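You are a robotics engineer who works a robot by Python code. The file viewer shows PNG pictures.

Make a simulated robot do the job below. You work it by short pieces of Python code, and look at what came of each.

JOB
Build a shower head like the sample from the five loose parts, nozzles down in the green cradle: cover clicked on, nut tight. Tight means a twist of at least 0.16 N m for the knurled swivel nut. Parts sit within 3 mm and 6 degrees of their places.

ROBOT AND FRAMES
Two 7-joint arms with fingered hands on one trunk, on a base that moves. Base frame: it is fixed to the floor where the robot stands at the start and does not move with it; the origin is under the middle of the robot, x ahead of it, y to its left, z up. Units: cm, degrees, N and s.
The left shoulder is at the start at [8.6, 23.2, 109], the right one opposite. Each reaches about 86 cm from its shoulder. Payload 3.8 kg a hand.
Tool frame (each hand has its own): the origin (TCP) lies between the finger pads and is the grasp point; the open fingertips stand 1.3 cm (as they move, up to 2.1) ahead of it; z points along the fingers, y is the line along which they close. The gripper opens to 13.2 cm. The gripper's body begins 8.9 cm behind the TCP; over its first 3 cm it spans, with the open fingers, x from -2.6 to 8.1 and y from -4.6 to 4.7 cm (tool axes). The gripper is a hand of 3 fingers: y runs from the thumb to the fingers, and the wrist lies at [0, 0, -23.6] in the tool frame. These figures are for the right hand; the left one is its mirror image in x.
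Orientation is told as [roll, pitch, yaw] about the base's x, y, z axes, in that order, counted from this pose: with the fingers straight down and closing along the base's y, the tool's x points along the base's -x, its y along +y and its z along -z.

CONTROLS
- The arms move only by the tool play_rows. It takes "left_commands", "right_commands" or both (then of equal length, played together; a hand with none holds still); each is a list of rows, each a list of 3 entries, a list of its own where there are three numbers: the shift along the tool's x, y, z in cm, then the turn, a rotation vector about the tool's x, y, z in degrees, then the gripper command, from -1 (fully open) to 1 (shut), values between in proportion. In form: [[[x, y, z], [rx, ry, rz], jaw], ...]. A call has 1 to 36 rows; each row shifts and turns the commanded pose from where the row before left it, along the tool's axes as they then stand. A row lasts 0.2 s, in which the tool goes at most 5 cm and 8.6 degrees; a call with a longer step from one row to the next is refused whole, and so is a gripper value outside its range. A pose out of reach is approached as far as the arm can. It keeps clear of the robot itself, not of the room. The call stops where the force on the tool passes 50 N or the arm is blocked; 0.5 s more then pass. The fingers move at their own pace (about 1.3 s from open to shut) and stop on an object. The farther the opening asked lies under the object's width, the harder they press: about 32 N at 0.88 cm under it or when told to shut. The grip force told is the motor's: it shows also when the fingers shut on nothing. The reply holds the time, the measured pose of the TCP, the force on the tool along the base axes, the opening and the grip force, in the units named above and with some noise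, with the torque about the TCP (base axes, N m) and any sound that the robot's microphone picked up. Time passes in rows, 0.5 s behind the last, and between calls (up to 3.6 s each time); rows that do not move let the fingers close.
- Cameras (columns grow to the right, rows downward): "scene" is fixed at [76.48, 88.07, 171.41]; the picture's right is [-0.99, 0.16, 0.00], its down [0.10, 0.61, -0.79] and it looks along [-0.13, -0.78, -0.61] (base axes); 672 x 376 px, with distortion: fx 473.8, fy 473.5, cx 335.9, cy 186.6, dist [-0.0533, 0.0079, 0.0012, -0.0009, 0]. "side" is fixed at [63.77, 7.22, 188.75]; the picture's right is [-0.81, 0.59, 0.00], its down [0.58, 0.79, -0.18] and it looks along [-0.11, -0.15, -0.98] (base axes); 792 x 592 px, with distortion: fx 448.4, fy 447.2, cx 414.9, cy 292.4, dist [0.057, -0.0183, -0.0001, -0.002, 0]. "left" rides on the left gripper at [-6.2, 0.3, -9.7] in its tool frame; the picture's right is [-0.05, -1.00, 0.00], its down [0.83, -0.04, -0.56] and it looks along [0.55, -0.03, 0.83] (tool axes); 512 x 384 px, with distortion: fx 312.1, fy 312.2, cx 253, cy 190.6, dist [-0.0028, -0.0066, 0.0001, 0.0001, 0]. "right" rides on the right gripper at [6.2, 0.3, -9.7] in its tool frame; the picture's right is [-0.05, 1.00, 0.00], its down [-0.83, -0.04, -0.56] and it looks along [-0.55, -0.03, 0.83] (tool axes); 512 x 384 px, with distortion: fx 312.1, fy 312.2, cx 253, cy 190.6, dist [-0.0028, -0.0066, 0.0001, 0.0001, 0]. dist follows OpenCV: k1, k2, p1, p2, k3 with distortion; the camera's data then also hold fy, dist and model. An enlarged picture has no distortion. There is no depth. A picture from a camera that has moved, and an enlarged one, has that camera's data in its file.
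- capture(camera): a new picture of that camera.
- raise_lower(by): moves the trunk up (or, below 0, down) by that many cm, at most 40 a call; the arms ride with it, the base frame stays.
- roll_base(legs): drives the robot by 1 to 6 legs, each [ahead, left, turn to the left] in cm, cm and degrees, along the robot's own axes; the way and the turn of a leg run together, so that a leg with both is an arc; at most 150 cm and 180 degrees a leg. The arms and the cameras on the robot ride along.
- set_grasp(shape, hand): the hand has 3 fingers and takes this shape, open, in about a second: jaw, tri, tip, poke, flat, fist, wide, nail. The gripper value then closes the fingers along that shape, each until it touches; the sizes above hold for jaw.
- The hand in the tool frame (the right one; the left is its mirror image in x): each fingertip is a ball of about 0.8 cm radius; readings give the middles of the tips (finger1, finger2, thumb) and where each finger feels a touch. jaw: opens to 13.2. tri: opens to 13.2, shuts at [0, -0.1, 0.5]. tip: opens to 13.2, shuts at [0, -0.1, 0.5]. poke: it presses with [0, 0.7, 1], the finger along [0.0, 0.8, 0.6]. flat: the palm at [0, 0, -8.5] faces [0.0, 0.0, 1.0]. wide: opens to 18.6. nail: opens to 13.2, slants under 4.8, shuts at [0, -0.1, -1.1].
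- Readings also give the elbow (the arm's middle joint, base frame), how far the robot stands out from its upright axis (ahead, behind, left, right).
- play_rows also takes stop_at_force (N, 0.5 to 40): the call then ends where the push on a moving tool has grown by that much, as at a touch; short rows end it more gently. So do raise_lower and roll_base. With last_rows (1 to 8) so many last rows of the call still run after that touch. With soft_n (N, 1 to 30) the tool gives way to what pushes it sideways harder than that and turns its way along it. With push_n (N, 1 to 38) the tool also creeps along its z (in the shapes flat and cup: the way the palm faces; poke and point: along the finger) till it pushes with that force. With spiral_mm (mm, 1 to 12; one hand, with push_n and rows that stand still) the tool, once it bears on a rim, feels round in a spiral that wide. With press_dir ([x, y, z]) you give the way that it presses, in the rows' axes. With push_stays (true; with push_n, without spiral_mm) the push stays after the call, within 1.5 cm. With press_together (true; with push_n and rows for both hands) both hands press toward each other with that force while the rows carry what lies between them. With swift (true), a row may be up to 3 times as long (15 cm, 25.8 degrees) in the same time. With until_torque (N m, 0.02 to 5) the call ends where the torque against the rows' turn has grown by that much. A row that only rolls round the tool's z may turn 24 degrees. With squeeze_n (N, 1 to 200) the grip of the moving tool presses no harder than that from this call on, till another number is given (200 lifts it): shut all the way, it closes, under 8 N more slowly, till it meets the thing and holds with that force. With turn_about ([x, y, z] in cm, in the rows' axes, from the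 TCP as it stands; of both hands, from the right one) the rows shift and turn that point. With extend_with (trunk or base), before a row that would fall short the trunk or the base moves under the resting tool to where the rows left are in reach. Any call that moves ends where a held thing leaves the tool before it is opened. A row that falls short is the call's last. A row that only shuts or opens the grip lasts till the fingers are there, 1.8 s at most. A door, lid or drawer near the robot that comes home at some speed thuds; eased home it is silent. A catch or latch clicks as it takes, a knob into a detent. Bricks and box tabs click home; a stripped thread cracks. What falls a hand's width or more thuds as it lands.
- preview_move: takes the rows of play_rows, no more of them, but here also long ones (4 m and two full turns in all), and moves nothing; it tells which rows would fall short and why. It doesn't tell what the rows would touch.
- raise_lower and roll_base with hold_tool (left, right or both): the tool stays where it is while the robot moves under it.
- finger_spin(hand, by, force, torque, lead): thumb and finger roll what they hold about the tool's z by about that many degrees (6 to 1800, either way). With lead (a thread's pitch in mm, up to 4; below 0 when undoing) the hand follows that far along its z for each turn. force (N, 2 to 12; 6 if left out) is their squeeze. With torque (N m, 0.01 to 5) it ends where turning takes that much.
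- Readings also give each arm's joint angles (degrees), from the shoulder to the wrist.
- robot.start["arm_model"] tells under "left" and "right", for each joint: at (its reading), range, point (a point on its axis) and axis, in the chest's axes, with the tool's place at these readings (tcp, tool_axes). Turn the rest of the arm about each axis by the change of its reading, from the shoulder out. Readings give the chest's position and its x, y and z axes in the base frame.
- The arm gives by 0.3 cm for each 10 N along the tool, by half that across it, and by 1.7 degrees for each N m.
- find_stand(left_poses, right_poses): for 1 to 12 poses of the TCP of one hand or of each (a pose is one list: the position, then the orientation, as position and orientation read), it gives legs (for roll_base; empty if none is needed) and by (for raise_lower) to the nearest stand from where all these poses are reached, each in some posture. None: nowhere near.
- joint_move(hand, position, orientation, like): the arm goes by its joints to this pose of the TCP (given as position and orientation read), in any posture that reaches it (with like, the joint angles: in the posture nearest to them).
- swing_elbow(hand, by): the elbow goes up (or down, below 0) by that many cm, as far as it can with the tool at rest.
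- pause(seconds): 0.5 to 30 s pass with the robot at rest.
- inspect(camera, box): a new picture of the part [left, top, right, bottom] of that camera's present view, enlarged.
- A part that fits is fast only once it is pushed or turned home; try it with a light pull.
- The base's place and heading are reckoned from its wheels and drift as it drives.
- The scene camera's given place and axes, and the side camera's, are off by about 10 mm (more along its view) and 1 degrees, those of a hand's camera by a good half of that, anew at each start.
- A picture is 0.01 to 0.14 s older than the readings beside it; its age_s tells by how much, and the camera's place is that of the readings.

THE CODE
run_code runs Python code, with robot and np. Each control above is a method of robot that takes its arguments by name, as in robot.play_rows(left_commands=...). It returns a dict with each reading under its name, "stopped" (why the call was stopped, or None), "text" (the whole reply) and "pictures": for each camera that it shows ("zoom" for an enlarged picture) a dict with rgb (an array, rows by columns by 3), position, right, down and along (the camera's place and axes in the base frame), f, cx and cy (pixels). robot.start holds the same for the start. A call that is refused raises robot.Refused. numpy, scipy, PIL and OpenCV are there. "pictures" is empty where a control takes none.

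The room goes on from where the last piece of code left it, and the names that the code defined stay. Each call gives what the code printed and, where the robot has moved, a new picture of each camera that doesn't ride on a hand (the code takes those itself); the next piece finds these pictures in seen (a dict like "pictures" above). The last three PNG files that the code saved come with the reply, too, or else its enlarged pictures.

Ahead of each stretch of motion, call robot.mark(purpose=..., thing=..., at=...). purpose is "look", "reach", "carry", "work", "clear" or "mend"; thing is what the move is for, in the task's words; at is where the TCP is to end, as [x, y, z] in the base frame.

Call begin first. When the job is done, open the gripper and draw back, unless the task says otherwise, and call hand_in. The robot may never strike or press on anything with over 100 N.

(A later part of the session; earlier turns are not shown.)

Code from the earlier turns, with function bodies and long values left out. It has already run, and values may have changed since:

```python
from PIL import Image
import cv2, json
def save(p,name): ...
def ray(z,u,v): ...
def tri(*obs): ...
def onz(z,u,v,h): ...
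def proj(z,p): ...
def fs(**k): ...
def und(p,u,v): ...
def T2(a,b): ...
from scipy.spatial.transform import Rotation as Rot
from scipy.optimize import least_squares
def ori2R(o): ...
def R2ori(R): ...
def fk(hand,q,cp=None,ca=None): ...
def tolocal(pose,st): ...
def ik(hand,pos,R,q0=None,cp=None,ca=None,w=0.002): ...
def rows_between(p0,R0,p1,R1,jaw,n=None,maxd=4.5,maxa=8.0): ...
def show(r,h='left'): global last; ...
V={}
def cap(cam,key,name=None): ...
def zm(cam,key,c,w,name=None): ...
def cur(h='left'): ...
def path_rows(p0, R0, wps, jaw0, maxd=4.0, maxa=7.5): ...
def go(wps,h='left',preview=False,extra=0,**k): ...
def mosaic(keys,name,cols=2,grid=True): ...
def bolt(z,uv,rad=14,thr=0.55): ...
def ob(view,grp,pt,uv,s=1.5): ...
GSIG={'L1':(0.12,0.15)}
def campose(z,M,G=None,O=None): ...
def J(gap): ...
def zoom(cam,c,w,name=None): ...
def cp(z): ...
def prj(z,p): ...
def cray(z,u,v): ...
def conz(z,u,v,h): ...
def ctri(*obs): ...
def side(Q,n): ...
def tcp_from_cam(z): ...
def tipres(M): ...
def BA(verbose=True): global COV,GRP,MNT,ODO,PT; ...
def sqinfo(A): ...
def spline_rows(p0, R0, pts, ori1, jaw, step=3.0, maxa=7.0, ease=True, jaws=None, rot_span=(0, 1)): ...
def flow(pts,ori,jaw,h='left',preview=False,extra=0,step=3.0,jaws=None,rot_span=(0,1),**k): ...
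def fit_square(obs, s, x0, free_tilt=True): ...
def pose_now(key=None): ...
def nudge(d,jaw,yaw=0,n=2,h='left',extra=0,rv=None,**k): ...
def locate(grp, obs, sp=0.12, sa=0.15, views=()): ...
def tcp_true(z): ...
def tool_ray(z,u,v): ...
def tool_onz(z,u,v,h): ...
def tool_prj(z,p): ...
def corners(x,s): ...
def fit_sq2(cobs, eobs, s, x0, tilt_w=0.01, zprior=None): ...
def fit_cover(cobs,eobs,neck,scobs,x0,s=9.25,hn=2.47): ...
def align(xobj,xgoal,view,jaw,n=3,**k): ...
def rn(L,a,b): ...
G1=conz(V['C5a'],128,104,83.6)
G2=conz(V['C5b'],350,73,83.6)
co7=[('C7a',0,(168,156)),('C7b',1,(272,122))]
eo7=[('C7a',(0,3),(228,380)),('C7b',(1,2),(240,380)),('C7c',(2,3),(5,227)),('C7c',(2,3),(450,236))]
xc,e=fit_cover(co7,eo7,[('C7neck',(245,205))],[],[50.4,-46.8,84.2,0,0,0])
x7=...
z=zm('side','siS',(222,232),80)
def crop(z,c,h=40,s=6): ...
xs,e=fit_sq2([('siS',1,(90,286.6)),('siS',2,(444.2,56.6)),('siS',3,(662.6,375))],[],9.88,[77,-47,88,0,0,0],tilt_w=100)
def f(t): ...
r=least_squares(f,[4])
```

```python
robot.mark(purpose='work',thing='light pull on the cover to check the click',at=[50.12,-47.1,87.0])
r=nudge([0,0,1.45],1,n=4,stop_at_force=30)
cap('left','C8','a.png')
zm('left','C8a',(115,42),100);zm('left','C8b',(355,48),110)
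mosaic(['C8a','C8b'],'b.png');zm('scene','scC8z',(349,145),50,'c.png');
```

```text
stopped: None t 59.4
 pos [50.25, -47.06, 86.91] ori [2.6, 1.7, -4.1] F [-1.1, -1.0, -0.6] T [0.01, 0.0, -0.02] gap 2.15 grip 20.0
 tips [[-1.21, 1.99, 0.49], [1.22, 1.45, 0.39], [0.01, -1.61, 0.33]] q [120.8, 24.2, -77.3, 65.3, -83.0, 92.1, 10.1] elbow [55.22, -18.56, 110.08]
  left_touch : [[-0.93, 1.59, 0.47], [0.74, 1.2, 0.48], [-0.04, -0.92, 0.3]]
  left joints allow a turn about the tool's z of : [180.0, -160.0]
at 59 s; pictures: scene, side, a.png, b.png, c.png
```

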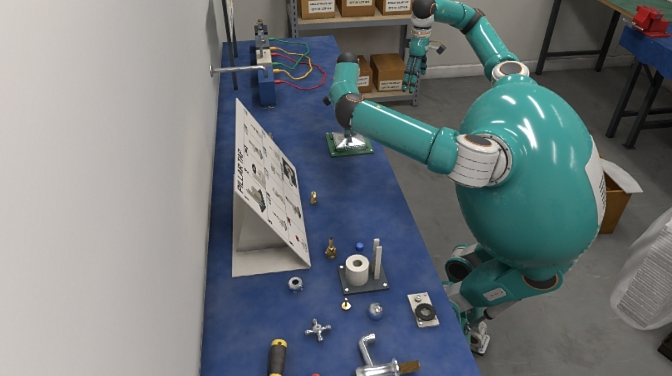

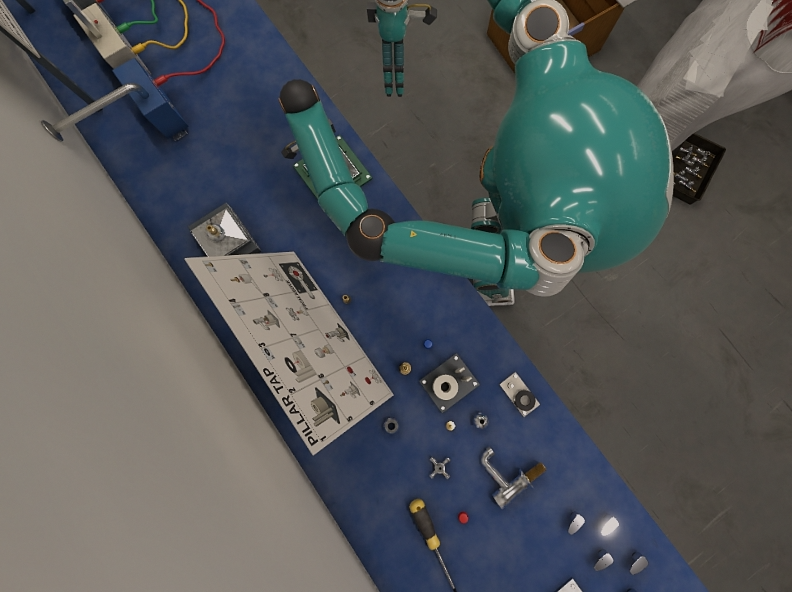

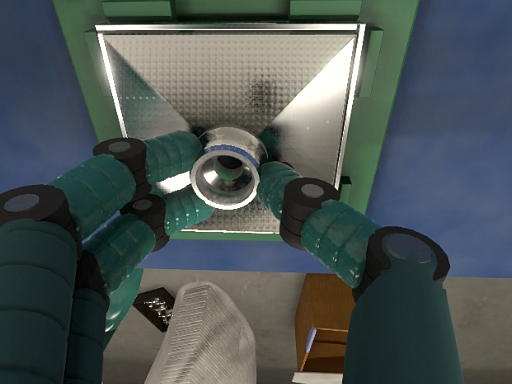

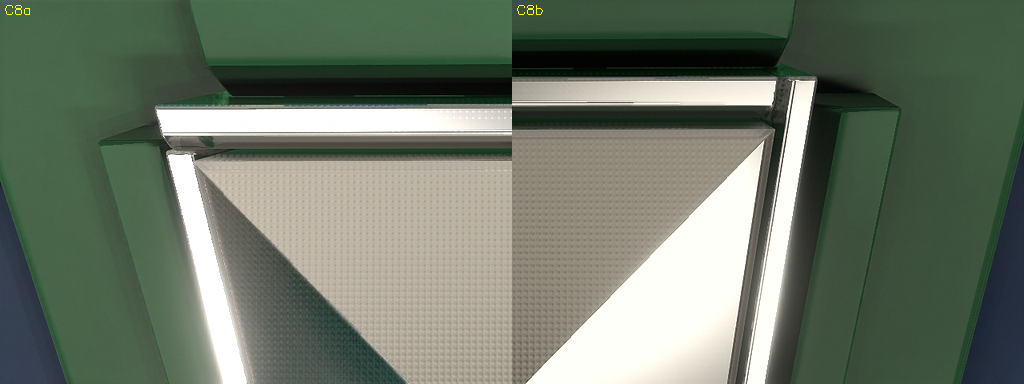

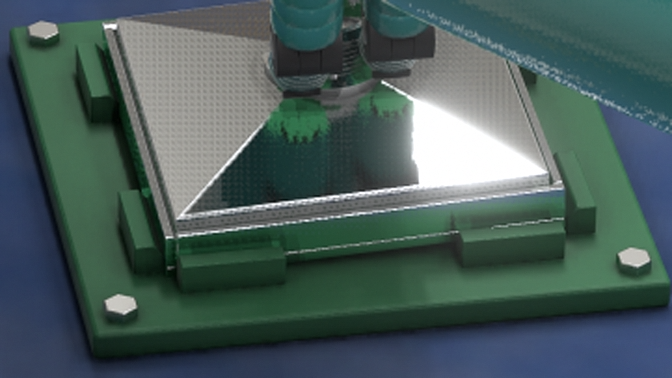

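```python
robot.mark(purpose='work',thing='seat the clicked head in the cradle',at=[50.12,-47.1,86.6])
r=nudge([-0.08,0,-0.75],1,n=5,stop_at_force=6)
cap('left','C9','a.png');zm('scene','scC9z',(349,145),50,'c.png');
```

```text
stopped: stopped in row 5 (left hand): the force on the tool changed by as much as was asked; the commanded pose now lies on the row's line, as far along as the tool got t 61.1
 pos [50.21, -47.24, 86.7] ori [2.6, 1.7, -4.1] F [-0.1, 0.6, 1.2] T [0.01, 0.01, 0.01] gap 2.09 grip 19.8
 tips [[-1.21, 1.99, 0.49], [1.27, 1.58, 0.4], [0.01, -1.61, 0.33]] q [120.6, 23.9, -77.4, 65.2, -83.2, 91.9, 10.2] elbow [55.31, -18.58, 110.4]
  left_touch : [[-0.95, 1.54, 0.49], [0.75, 1.25, 0.43], [-0.11, -1.01, 0.37]]
  left joints allow a turn about the tool's z of : [180.0, -160.0]
  stopped in row 5 (left hand) : the force on the tool changed by as much as was asked; the commanded pose now lies on the row's line, as far along as the tool got
at 61 s; pictures: scene, side, a.png, c.png
```

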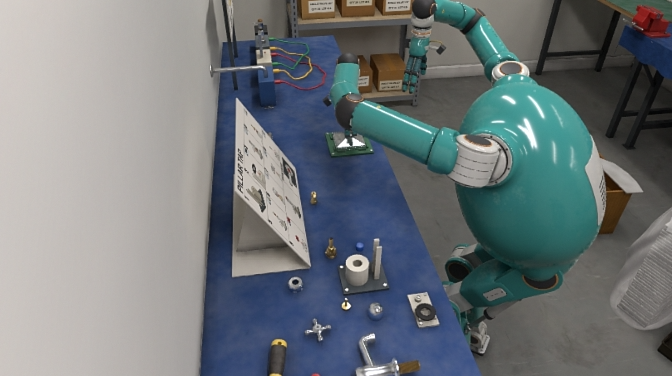

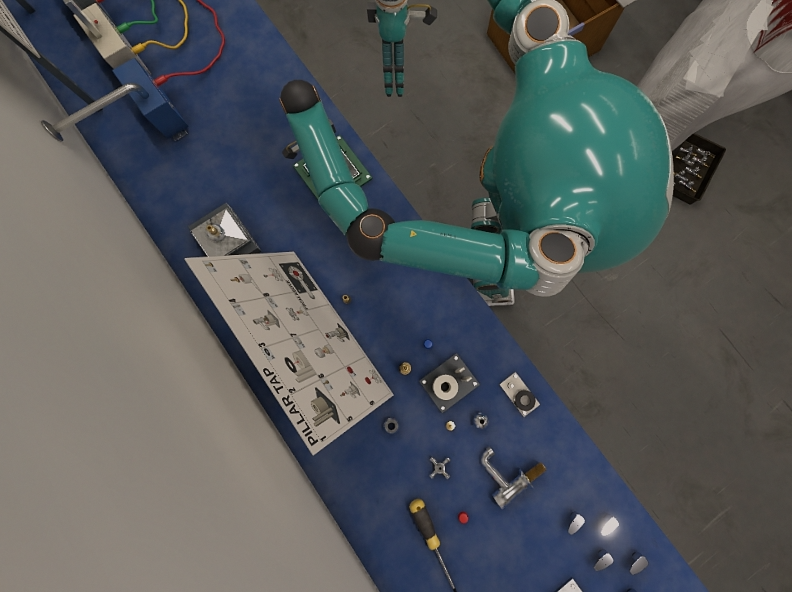

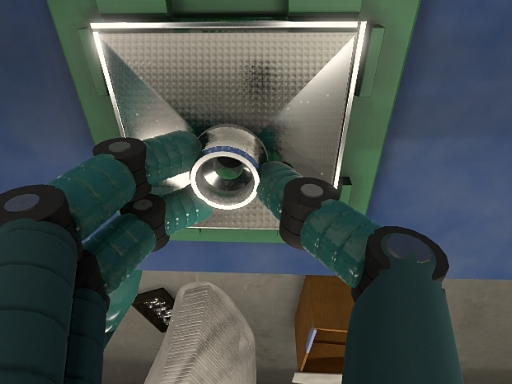

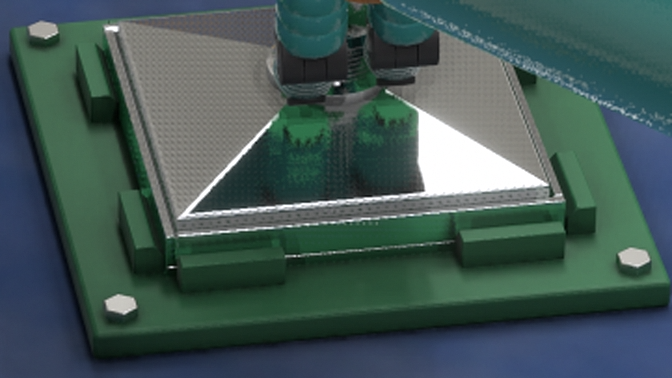

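```python
robot.mark(purpose='clear',thing='cover on the frame',at=[50.2,-47.2,89.5])
rows=[[[0,0,0],[0,0,0],J(4.4)],[[0,0,-0.3],[0,0,0],J(4.4)],[[0,0,-1.0],[0,0,0],J(4.4)],[[0,0,-1.6],[0,0,0],J(4.4)]]
r=robot.play_rows(left_commands=rows);show(r)
cap('left','C10','a.png');zm('left','C10neck',(232,140),100)
robot.mark(purpose='reach',thing='brass ball stem',at=[66.0,-18.0,89.6])
r=flow([[52.5,-42.5,92],[61.5,-24.5,92.5],[66.0,-18.0,89.6]],[0,0,50],J(3.2),step=3.0,jaws=([0,0.5,1],[J(4.4),J(3.2),J(3.2)]),rot_span=(0.0,0.85))
cap('left','S1','b.png');zm('left','S1stem',(238,140),110,'c.png');
```

```text
stopped: None t 63.2
 pos [50.28, -47.29, 89.58] ori [2.6, 1.7, -4.1] F [0.3, -0.8, -0.9] T [-0.02, 0.02, -0.01] gap 4.31 grip 0.0
 tips [[-1.19, 3.06, 0.47], [1.19, 2.99, 0.59], [-0.06, -3.06, 0.47]] q [123.1, 23.9, -76.1, 63.5, -81.6, 94.5, 9.5] elbow [54.72, -18.74, 111.93]
  left joints allow a turn about the tool's z of : [180.0, -160.0]
12 rows: every row is in reach
stopped: None t 66.0
 pos [66.01, -18.35, 89.7] ori [0.3, 0.3, 50.6] F [0.4, 0.6, -0.3] T [0.02, 0.01, -0.01] gap 3.17 grip 0.1
 tips [[-1.23, 2.32, 0.48], [1.18, 2.32, 0.49], [0.02, -2.51, 0.41]] q [109.0, 81.1, -73.1, 108.9, -79.6, 88.7, 50.5] elbow [63.09, 11.55, 113.38]
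  left joints allow a turn about the tool's z of : [220.0, -120.0]
at 66 s; pictures: scene, side, a.png, b.png, c.png
```

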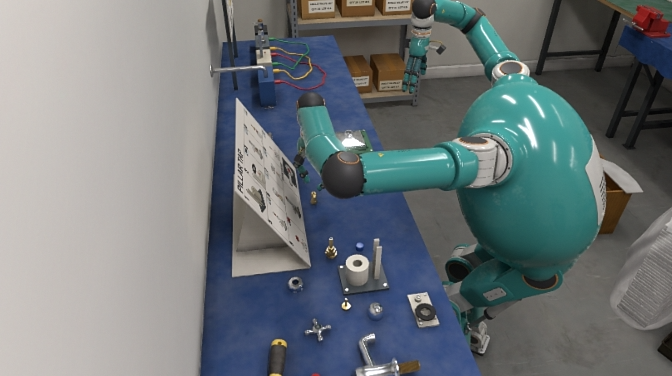

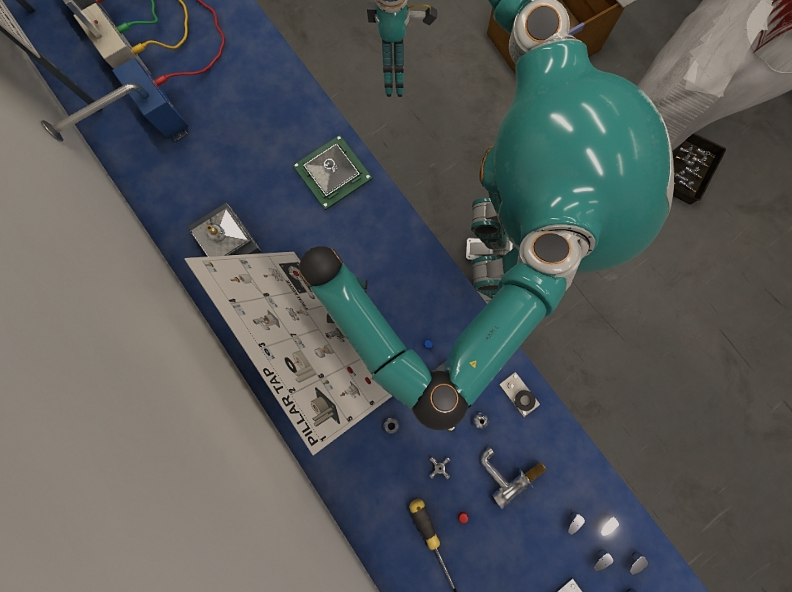

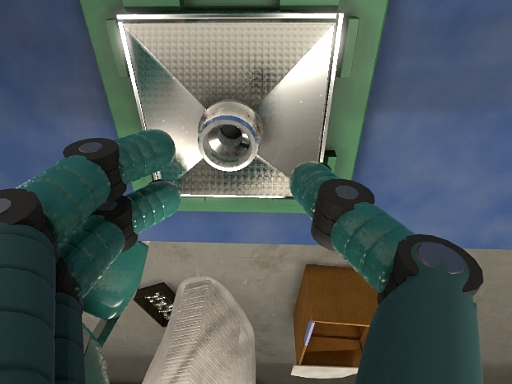

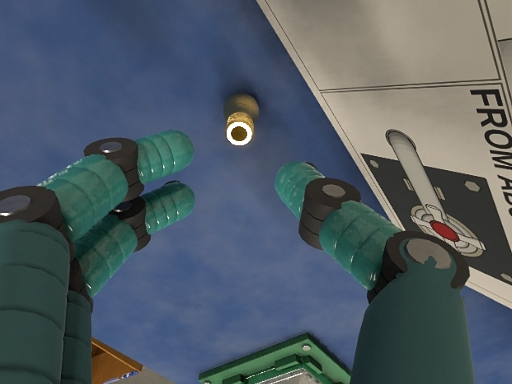

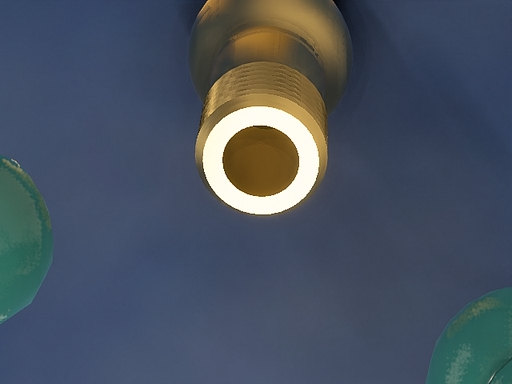

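```python
zm('left','S1stem2',(240,120),85,'a.png');zm('scene','scS1',(314,195),45,'b.png');zm('side','siS1',(333,170),90,'c.png')
ob('S1stem','S1','stemtop',(261,160),1.5);GSIG['S1']=(0.08,0.12)
BA(False);st=PT['stemtop'];print(st,GRP['S1'],PT['nuttop'])
print('top r',np.linalg.norm(conz(V['S1stem'],203,160,st[2])-st),'thread r',np.linalg.norm((conz(V['S1stem'],195,152,st[2]-0.12)-st)[:2]))
def raydist(z,uv,p):
    o,d=cray(z,*uv);return np.linalg.norm(np.cross(p-o,d))
for h in [2.6,2.8,3.0]: print(h,raydist(V['S1stem'],(190,50),st-[0,0,h]),raydist(V['S1stem'],(353,55),st-[0,0,h]))
print(tcp_true(V['S1stem'])[0])
```

```text
bolt centre [ 50.37 -46.81  83.12] side 12.765 yaw -0.52
fr centre [ 52.93 -28.    83.35] side 9.913 yaw 22.6
cv centre [55.08 -9.7  82.99] side 9.244 yaw 30.58
g centre [ 46.3  -22.81  83.39] side 9.858 yaw 13.52
mat centre [87.33 17.93 82.63] side 9.146 yaw -6.94
[ 66.15 -17.86  85.84] [-0.06 -0.02  0.02 -0.    0.01  0.  ] [74.55 11.81 83.86]
top r 0.5932288486438894 thread r 0.6835398649459802
2.6 0.9459926973375774 0.9943827457327478
2.8 0.9501430629828678 0.989267585885685
3.0 0.9593903025874594 0.9888815284022299
[ 65.82 -18.23  89.6 ]
at 66 s; pictures: a.png, b.png, c.png
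```

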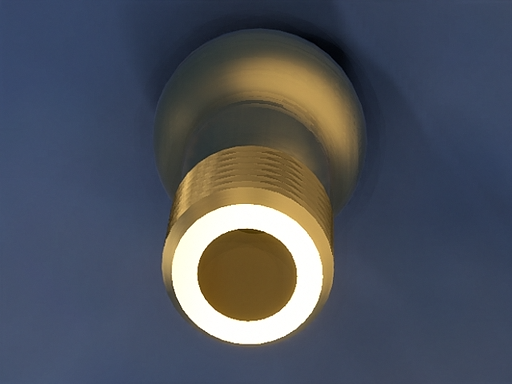

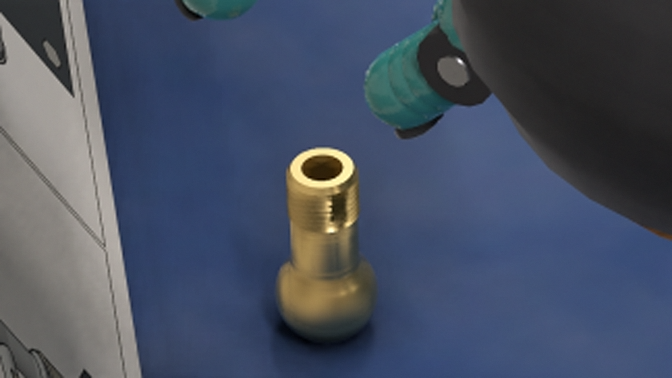

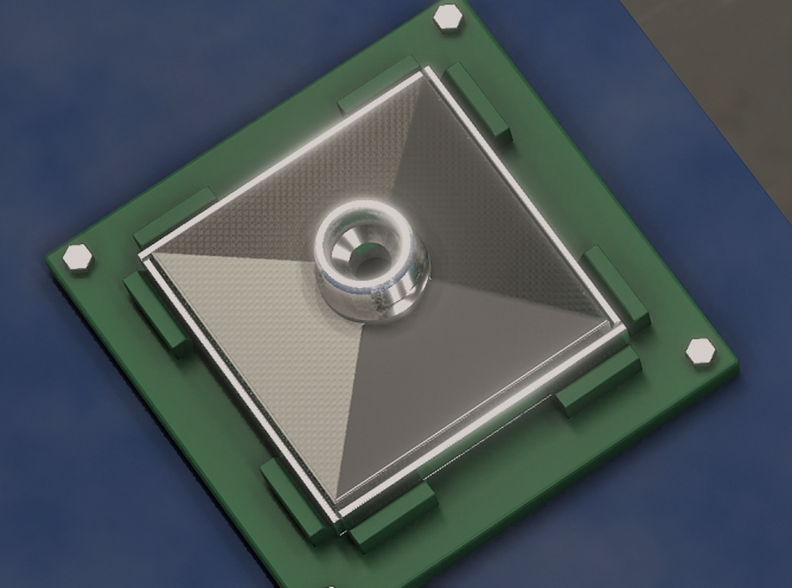

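```python
pn=0.7*tcp_true(V['S1stem'])[0]+0.3*cur()[0];yt=ori2R([0,0,50.6])[:,1]
tg=np.r_[(st-0.27*yt)[:2],85.8]
robot.mark(purpose='reach',thing='brass ball stem',at=list(tg))
r=nudge(tg-pn,J(2.6),rv=[-0.3,-0.3,0],n=5,stop_at_force=3)
cap('left','S2','a.png');zm('left','S2stem',(236,165),100,'b.png');zm('scene','scS2',(314,190),50,'c.png');print(tg,tcp_from_cam(V['S2'])[0],prj(V['S2stem'],st))
```

```text
stopped: None t 68.1
 pos [66.23, -17.8, 85.65] ori [-0.1, 0.0, 50.4] F [-0.5, -0.1, -0.9] T [0.02, -0.04, 0.01] gap 2.68 grip 0.1
 tips [[-1.16, 2.08, 0.51], [1.26, 2.1, 0.62], [0.06, -2.24, 0.44]] q [105.6, 80.9, -76.2, 109.9, -83.5, 83.4, 50.5] elbow [63.26, 11.6, 112.46]
  left joints allow a turn about the tool's z of : [220.0, -120.0]
[ 66.36 -18.03  85.8 ] [ 66.18 -17.85  85.68] [245.8  312.29]
at 68 s; pictures: scene, side, a.png, b.png, c.png
```

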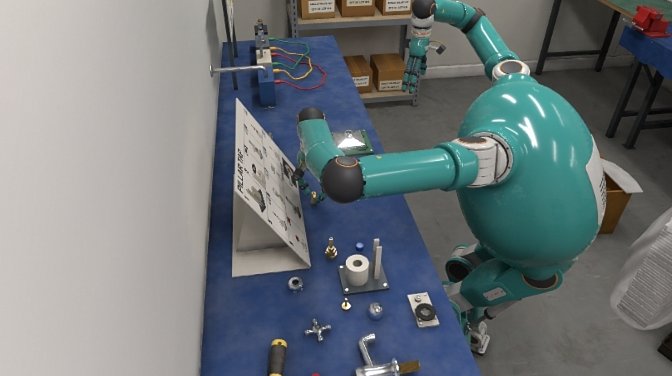

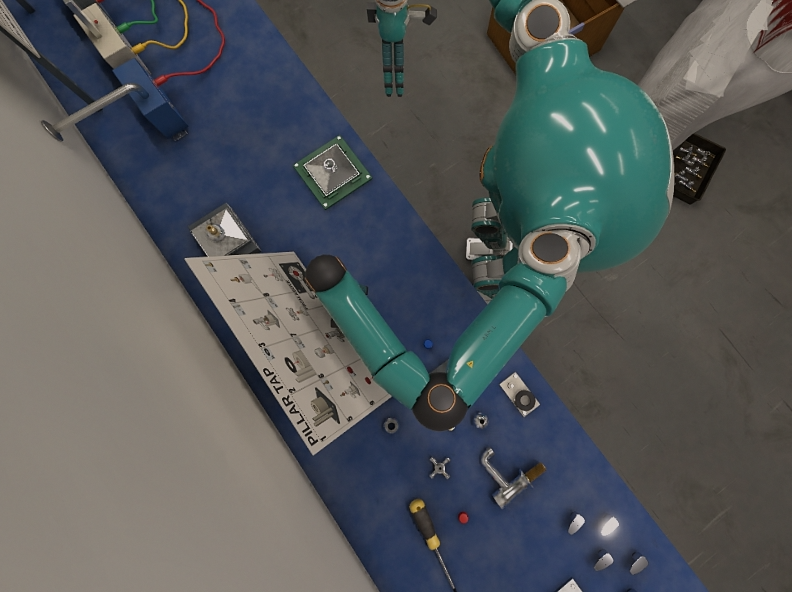

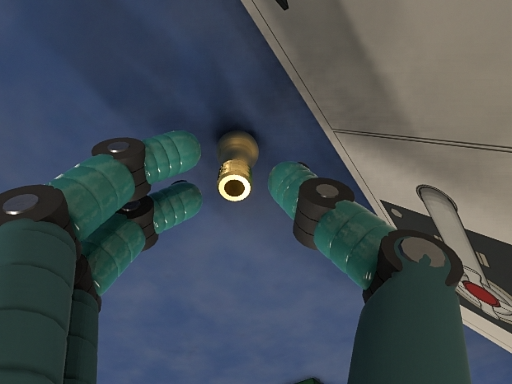

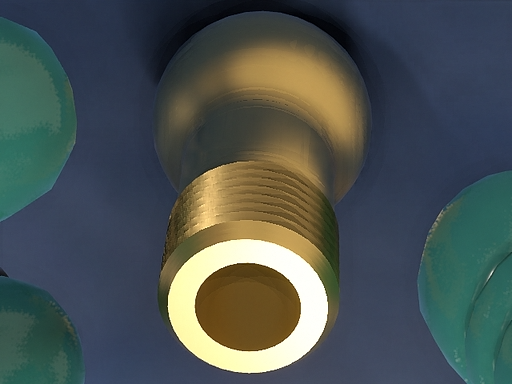

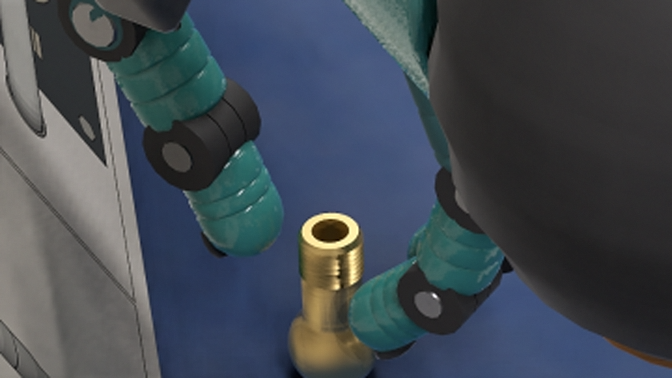

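```python
t=tool_onz(V['S2stem'],248,306,-0.17);print(t)
o,d=tool_ray(V['S2stem'],263,120);print([ (h,(o+d*(h-o[2])/d[2]).round(2)) for h in [2.5,2.7,2.9]])
r=robot.play_rows(left_commands=[[[float(t[0]),float(t[1]-0.24),0],[0,0,0],J(2.6)],[[0,0,0],[0,0,0],J(2.6)],[[0,0,0],[0,0,0],1]],squeeze_n=6);show(r)
cap('left','S3','a.png');zm('left','S3stem',(236,165),100,'b.png');zm('scene','scS3',(314,192),50,'c.png');
```

```text
[-0.04 -0.   -0.17]
[(2.5, array([-0.21, -0.01,  2.5 ])), (2.7, array([-0.11, -0.  ,  2.7 ])), (2.9, array([-0.01,  0.  ,  2.9 ]))]
stopped: None t 70.1
 pos [66.44, -17.91, 85.86] ori [-0.2, 0.0, 50.5] F [-0.4, 0.0, 0.1] T [0.02, -0.04, 0.01] gap 0.52 grip 3.8
 tips [[-1.19, 0.85, 0.52], [1.15, 0.82, 0.52], [-0.07, -1.2, 0.31]] q [105.7, 80.7, -76.2, 109.4, -83.5, 83.6, 50.3] elbow [63.61, 11.72, 112.24]
  left_mean force : [0.08, 0.09, 0.1]
  left_touch : [[-0.59, 0.64, 0.47], [0.66, 0.52, 0.51], [0.04, -0.52, 0.33]]
  right_mean force : [-0.12, -0.11, 0.05]
  left joints allow a turn about the tool's z of : [220.0, -120.0]
at 70 s; pictures: scene, side, a.png, b.png, c.png
```

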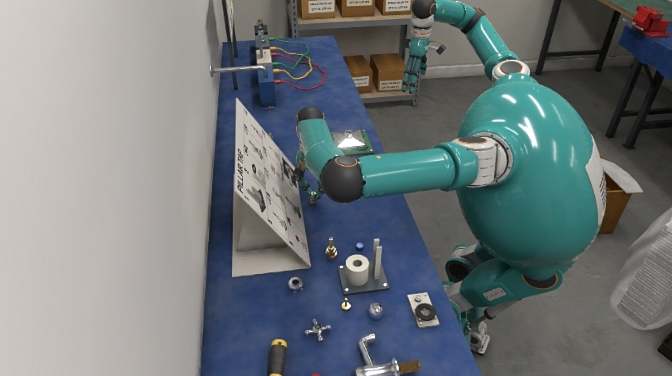

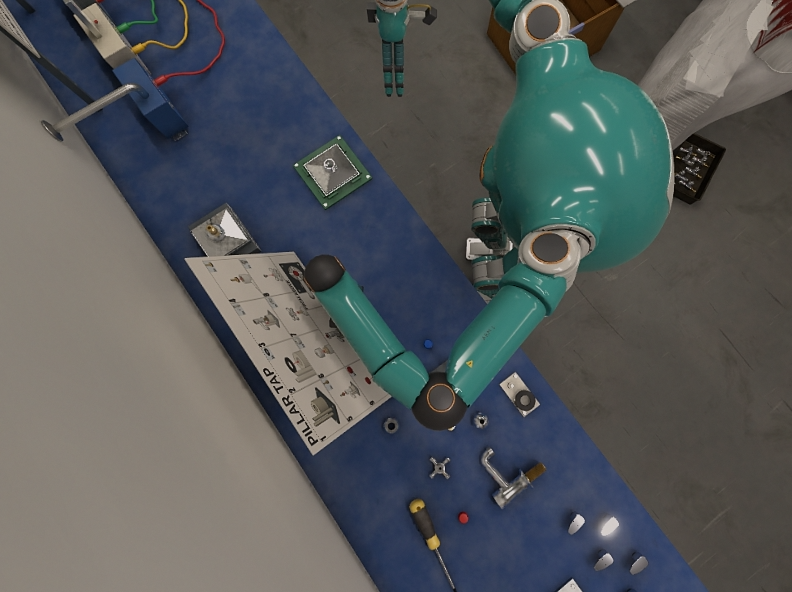

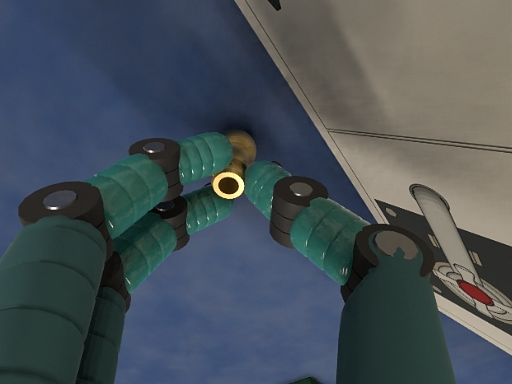

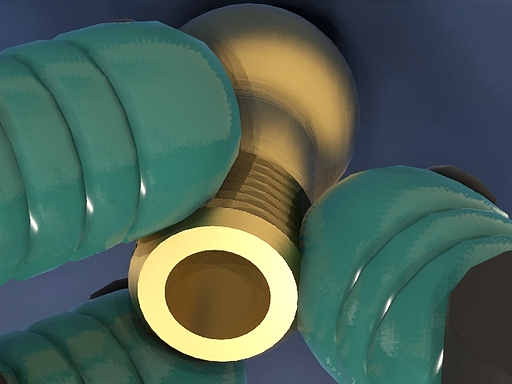

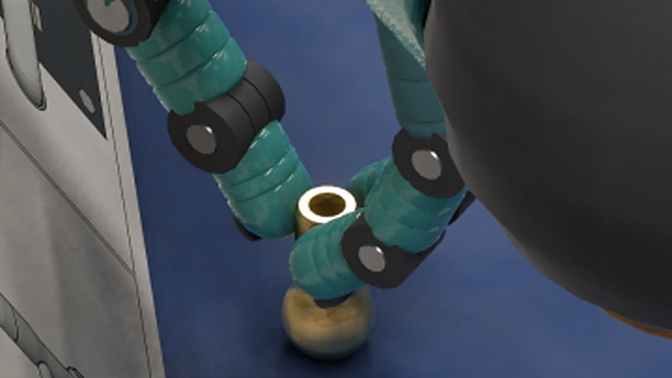

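```python
robot.mark(purpose='carry',thing='ball stem into the socket of the cover',at=[50.48,-47.1,91.4])
r=flow([[66.2,-18.1,88.0],[63,-23,92.5],[52,-44,93.6],[50.48,-47.05,91.4]],[0,0,0],1,step=2.6,rot_span=(0.2,0.92),extra=1)
cap('left','S4','a.png');zm('left','S4stem',(236,165),100);zm('left','S4neck',(236,125),100);zm('left','S4a',(140,20),100);zm('left','S4b',(340,25),100);mosaic(['S4stem','S4neck','S4a','S4b'],'b.png');zm('scene','scS4',(349,130),60,'c.png');
```

```text
16 rows: every row is in reach
stopped: None t 73.5
 pos [50.29, -46.8, 91.06] ori [0.0, 0.1, -0.4] F [0.8, 0.3, -0.9] T [-0.01, -0.02, -0.01] gap 0.46 grip 3.8
 tips [[-1.19, 0.85, 0.52], [1.15, 0.82, 0.52], [-0.04, -1.17, 0.39]] q [122.4, 26.9, -73.9, 69.6, -84.0, 93.9, 16.3] elbow [55.94, -17.51, 112.58]
  left_touch : [[-0.62, 0.65, 0.42], [0.6, 0.5, 0.5], [-0.01, -0.5, 0.43]]
  left joints allow a turn about the tool's z of : [180.0, -160.0]
at 74 s; pictures: scene, side, a.png, b.png, c.png
```

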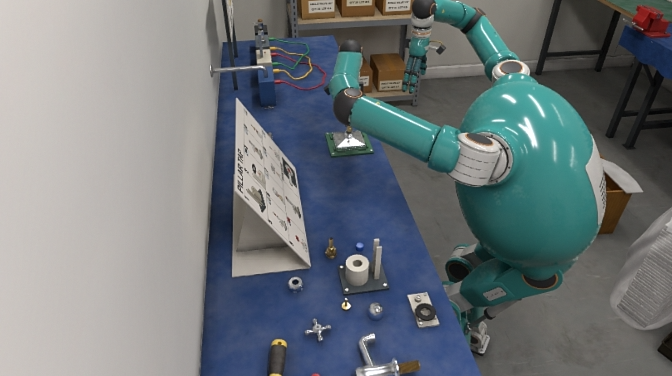

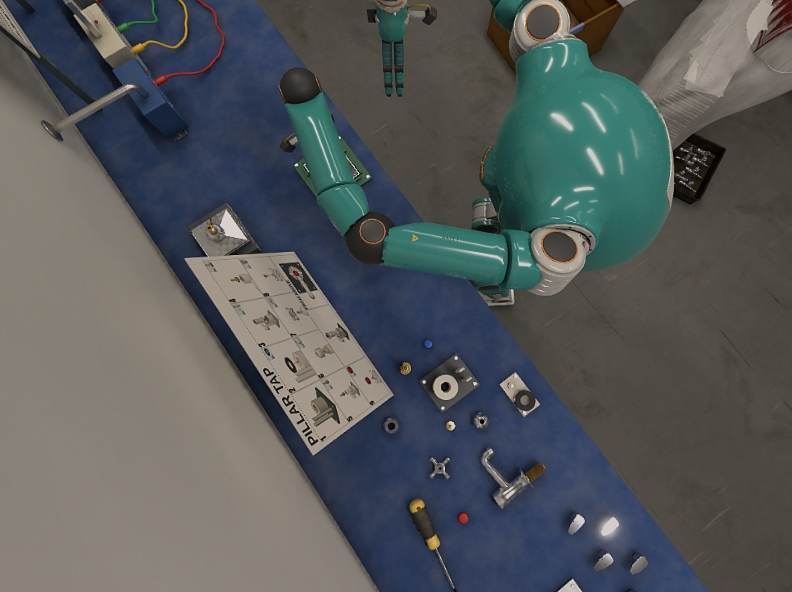

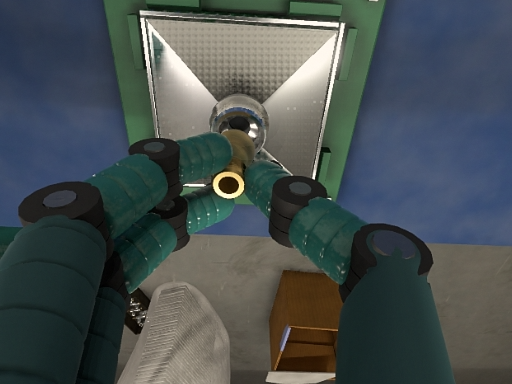

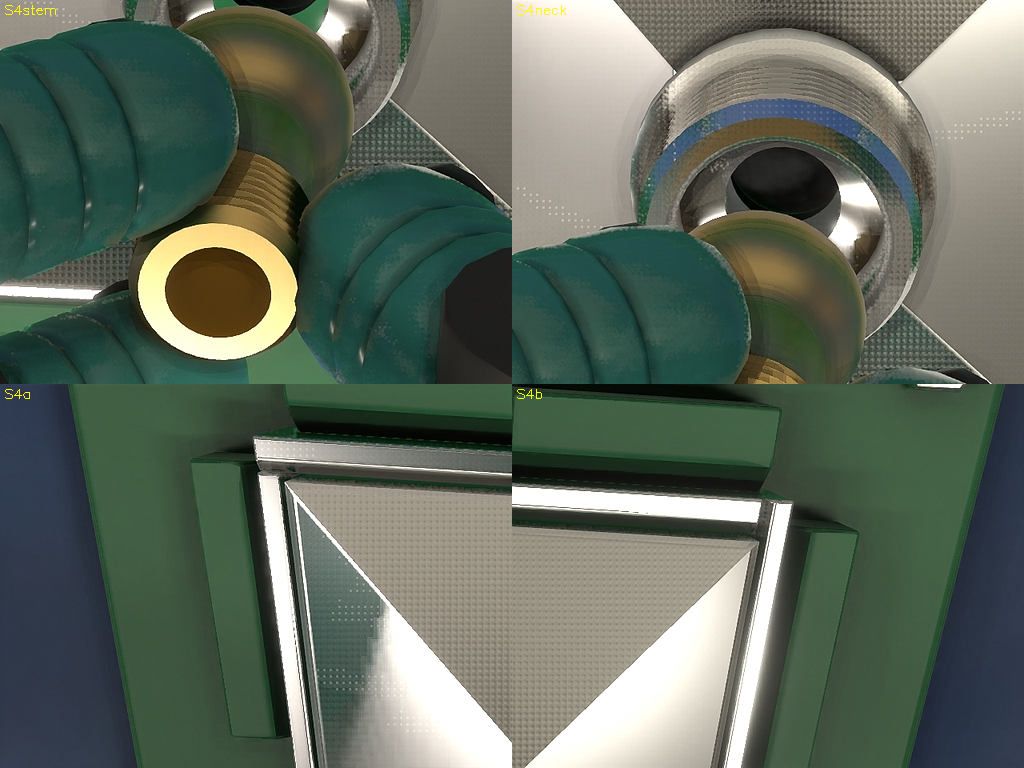

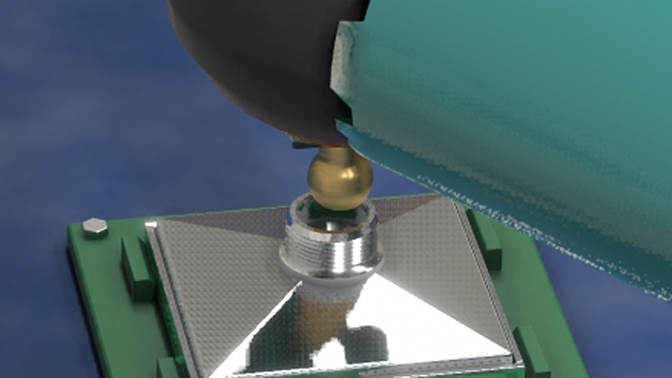

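```python
locate('S4',[('S4a',G1,(191,77),2),('S4b',G2,(346,147),2)],views=['S4stem','S4neck','S4'])
a,b=conz(V['S4a'],253,52,84.19),conz(V['S4b'],281,118,84.19);d=a-b;print(a,b,np.linalg.norm(d));u=d/np.linalg.norm(d);cen=(a+b)/2-4.94*np.array([u[1],-u[0],0]);print('frame centre',cen)
NK=np.r_[cen[:2],86.96]
ring=np.array([NK+1.3*np.array([np.cos(t),np.sin(t),0]) for t in np.linspace(0,6.283,60)]);uv=np.array([prj(V['S4neck'],p) for p in ring]);print(uv.min(0),uv.max(0))
top=tool_onz(V['S4stem'],218,291,-0.02);o,d=tool_ray(V['S4stem'],247,114)
L=2.95;ts=np.linspace(10,16,601);bb=o+ts[:,None]*d;ball=bb[np.argmin(abs(np.linalg.norm(bb-top,axis=1)-L))]
print('top',top,'ball',ball,'tilt',np.degrees((ball-top)[:2]/L))
pt,Rt=tcp_true(V['S4a']);B=pt+Rt@ball;print('tcp',pt,R2ori(Rt),'ball world',B,'top world',pt+Rt@top,'socket',NK)
print('scene: ball',prj(V['scS4'],B),'neck',prj(V['scS4'],NK),'seen (340,178) and (332,213)')
zm('right','RS4',(420,240),110,'a.png');print(prj(V['RS4'],B),prj(V['RS4'],pt+Rt@top),prj(V['RS4'],NK))
```

```text
S4 [ 0.11 -0.13  0.18 -0.04 -0.05 -0.1 ] res [-0.3  -0.33  0.49  0.36]
[ 55.53 -41.87  84.19] [ 55.4  -51.77  84.19] 9.899740056165852
frame centre [ 50.53 -46.75  84.19]
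[131.91 110.95] [401.15 361.07]
top [-0.06  0.23 -0.02] ball [-0.05  0.15  2.93] tilt [ 0.18 -1.56]
tcp [ 50.34 -46.77  91.27] [ 0.01 -0.01 -0.49] ball world [ 50.39 -46.63  88.34] top world [ 50.4  -46.55  91.29] socket [ 50.53 -46.75  86.96]
scene: ball [334.13 174.16] neck [328.21 211.8 ] seen (340,178) and (332,213)
[283.97 172.02] [357.75 270.85] [252.34 136.64]
at 74 s; pictures: a.png
```

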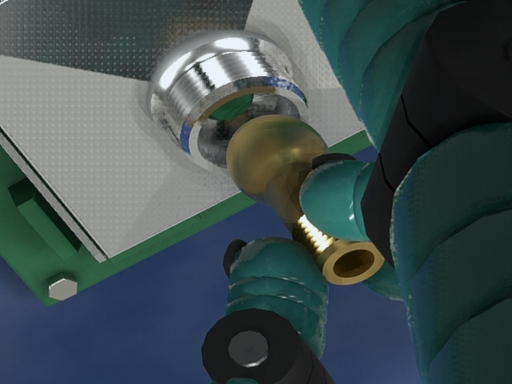

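```python
p,R=cur();R1=Rot.from_euler('x',1.5,degrees=True).as_matrix()@R
rows=rows_between(p,R,p+np.array([0.10,-0.19,-0.3]),R1,1,n=2)+rows_between(p,R1,p+np.array([0,0,-1.6]),R1,1,n=8)
r=robot.play_rows(left_commands=rows,stop_at_force=2);show(r)
cap('left','S5','a.png');zm('left','S5stem',(236,165),100);zm('left','S5neck',(236,135),100);zm('left','S5a',(140,20),100);zm('left','S5b',(340,25),100);mosaic(['S5stem','S5neck','S5a','S5b'],'b.png');zm('right','RS5',(420,240),110,'c.png');
```

```text
stopped: None t 76.0
 pos [50.51, -46.95, 89.62] ori [1.3, -0.1, -0.4] F [-1.1, -0.1, 0.3] T [0.04, -0.02, 0.0] gap 0.47 grip 5.1
 tips [[-1.19, 0.85, 0.52], [1.15, 0.82, 0.52], [-0.04, -1.17, 0.39]] q [121.6, 25.5, -75.0, 67.6, -84.6, 93.7, 15.3] elbow [55.37, -18.18, 111.43]
  left_touch : [[-0.66, 0.44, 0.49], [0.6, 0.45, 0.52], [0.07, -0.45, 0.32]]
  left joints allow a turn about the tool's z of : [180.0, -160.0]
at 76 s; pictures: scene, side, a.png, b.png, c.png
```

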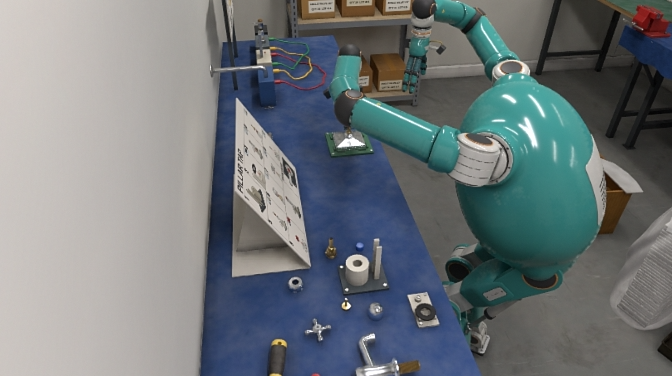

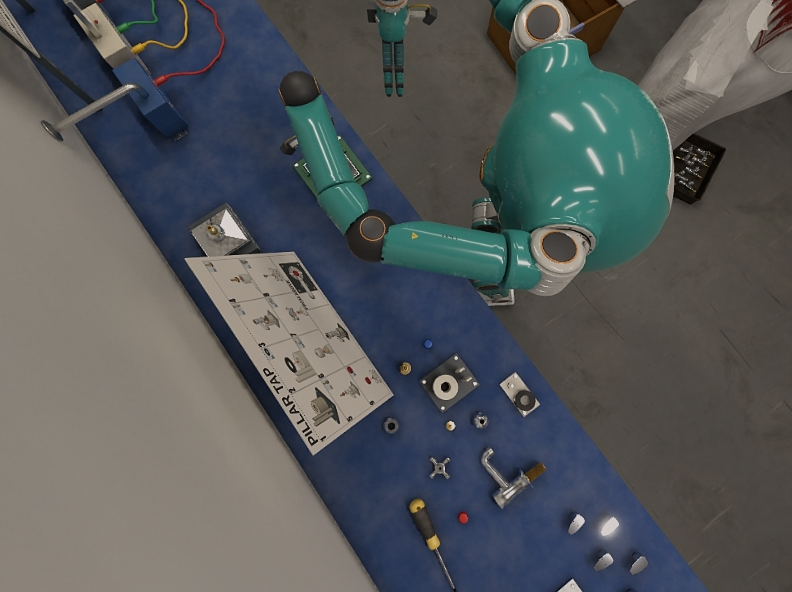

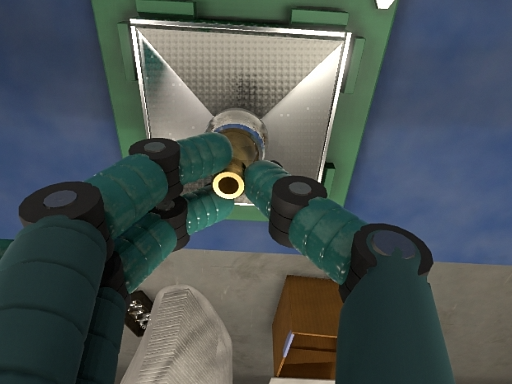

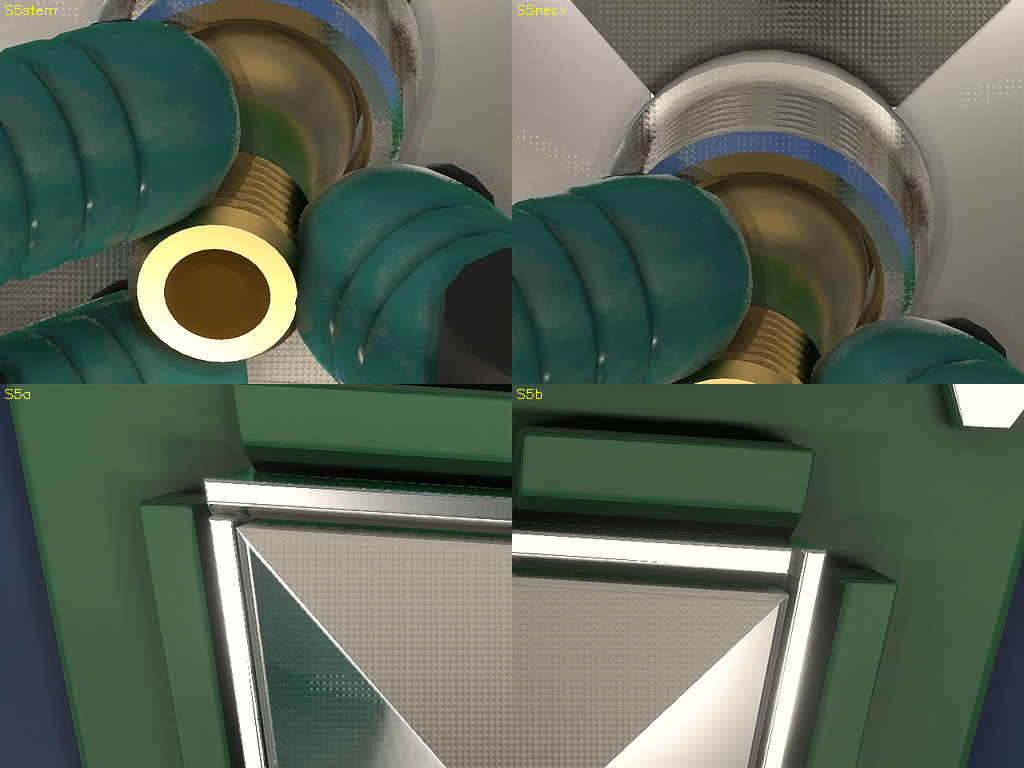

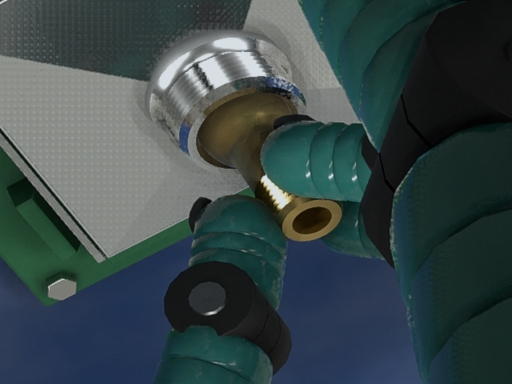

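```python
locate('S5',[('S5a',G1,(140,120),2),('S5b',G2,(385,198),2)],views=['S5stem','S5neck','S5'])
pt,Rt=tcp_true(V['S5a']);top=tool_onz(V['S5stem'],217,293,-0.03);print('tcp',pt,R2ori(Rt),'top',pt+Rt@top,'sample top z',84.19+5.69)
a,b=conz(V['S5a'],204,95,84.19),conz(V['S5b'],315,167,84.19);d=a-b;u=d/np.linalg.norm(d);cen=(a+b)/2-4.94*np.array([u[1],-u[0],0]);print('frame centre',cen,np.linalg.norm(d))
off=np.array([-5.5,-8.5])
print('right cam: top seen (312,219); upright prediction',[prj(V['RS5'],np.r_[50.48,-46.77,h])+off for h in (89.7,89.8,89.9)])
print(ctri((V['RS5'],312+5.5,219+8.5),(V['S5stem'],217,293)))
```

```text
S5 [ 0.08  0.1   0.05  0.01 -0.02 -0.09] res [-0.13 -0.39  0.01  0.34]
tcp [ 50.56 -46.96  89.76] [ 1.22 -0.15 -0.48] top [ 50.61 -46.72  89.8 ] sample top z 89.88
frame centre [ 50.53 -46.77  84.19] 9.89971952628212
right cam: top seen (312,219); upright prediction [array([303.82, 213.94]), array([306.15, 217.33]), array([308.49, 220.75])]
(array([ 50.61, -46.71,  89.8 ]), array([0.01, 0.01]))
at 76 s; pictures: none, as the robot has not moved
```

```python
p,R=cur()
rows=rows_between(p,R,p+np.array([-0.09,-0.04,-0.03]),R,1,n=1)+[[[0,0,0],[0,0,0],1]]
r=robot.play_rows(left_commands=rows);show(r)
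robot.mark(purpose='clear',thing='ball stem in its socket',at=[50.45,-47,93])
p,R=cur()
rows=[[[0,0,0],[0,0,0],J(2.8)]]+rows_between(p,R,p+np.array([0,0,0.4]),R,J(2.8),n=1)+rows_between(p,R,p+np.array([0,0,2.8]),R,J(3.4),n=2)
r=robot.play_rows(left_commands=rows);show(r)
cap('left','S6','a.png');zm('left','S6stem',(236,135),100);zm('left','S6a',(155,20),100);zm('left','S6b',(330,25),100);zm('right','RS6',(420,240),110);mosaic(['S6stem','RS6','S6a','S6b'],'b.png');zm('scene','scS6',(349,130),60,'c.png');
```

```text
stopped: None t 76.8
 pos [50.56, -46.99, 89.62] ori [1.3, -0.1, -0.4] F [-0.8, 0.4, 1.9] T [0.02, -0.03, -0.01] gap 0.47 grip 5.8
 tips [[-1.14, 0.78, 0.44], [1.15, 0.82, 0.52], [0.0, -1.13, 0.28]] q [121.6, 25.3, -75.0, 67.4, -84.6, 93.7, 15.2] elbow [55.69, -17.78, 111.7]
  left_touch : [[-0.59, 0.47, 0.45], [0.62, 0.38, 0.57], [0.03, -0.49, 0.32]]
  left joints allow a turn about the tool's z of : [180.0, -160.0]
stopped: None t 78.9
 pos [50.67, -47.07, 92.6] ori [1.3, -0.1, -0.4] F [0.4, -1.1, 0.0] T [0.01, -0.03, 0.0] gap 3.56 grip 0.0
 tips [[-1.2, 2.5, 0.45], [1.23, 2.52, 0.53], [-0.05, -2.57, 0.41]] q [124.2, 25.4, -73.7, 65.5, -83.1, 96.3, 14.2] elbow [55.27, -18.14, 113.16]
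  left joints allow a turn about the tool's z of : [180.0, -160.0]
at 79 s; pictures: scene, side, a.png, b.png, c.png
```

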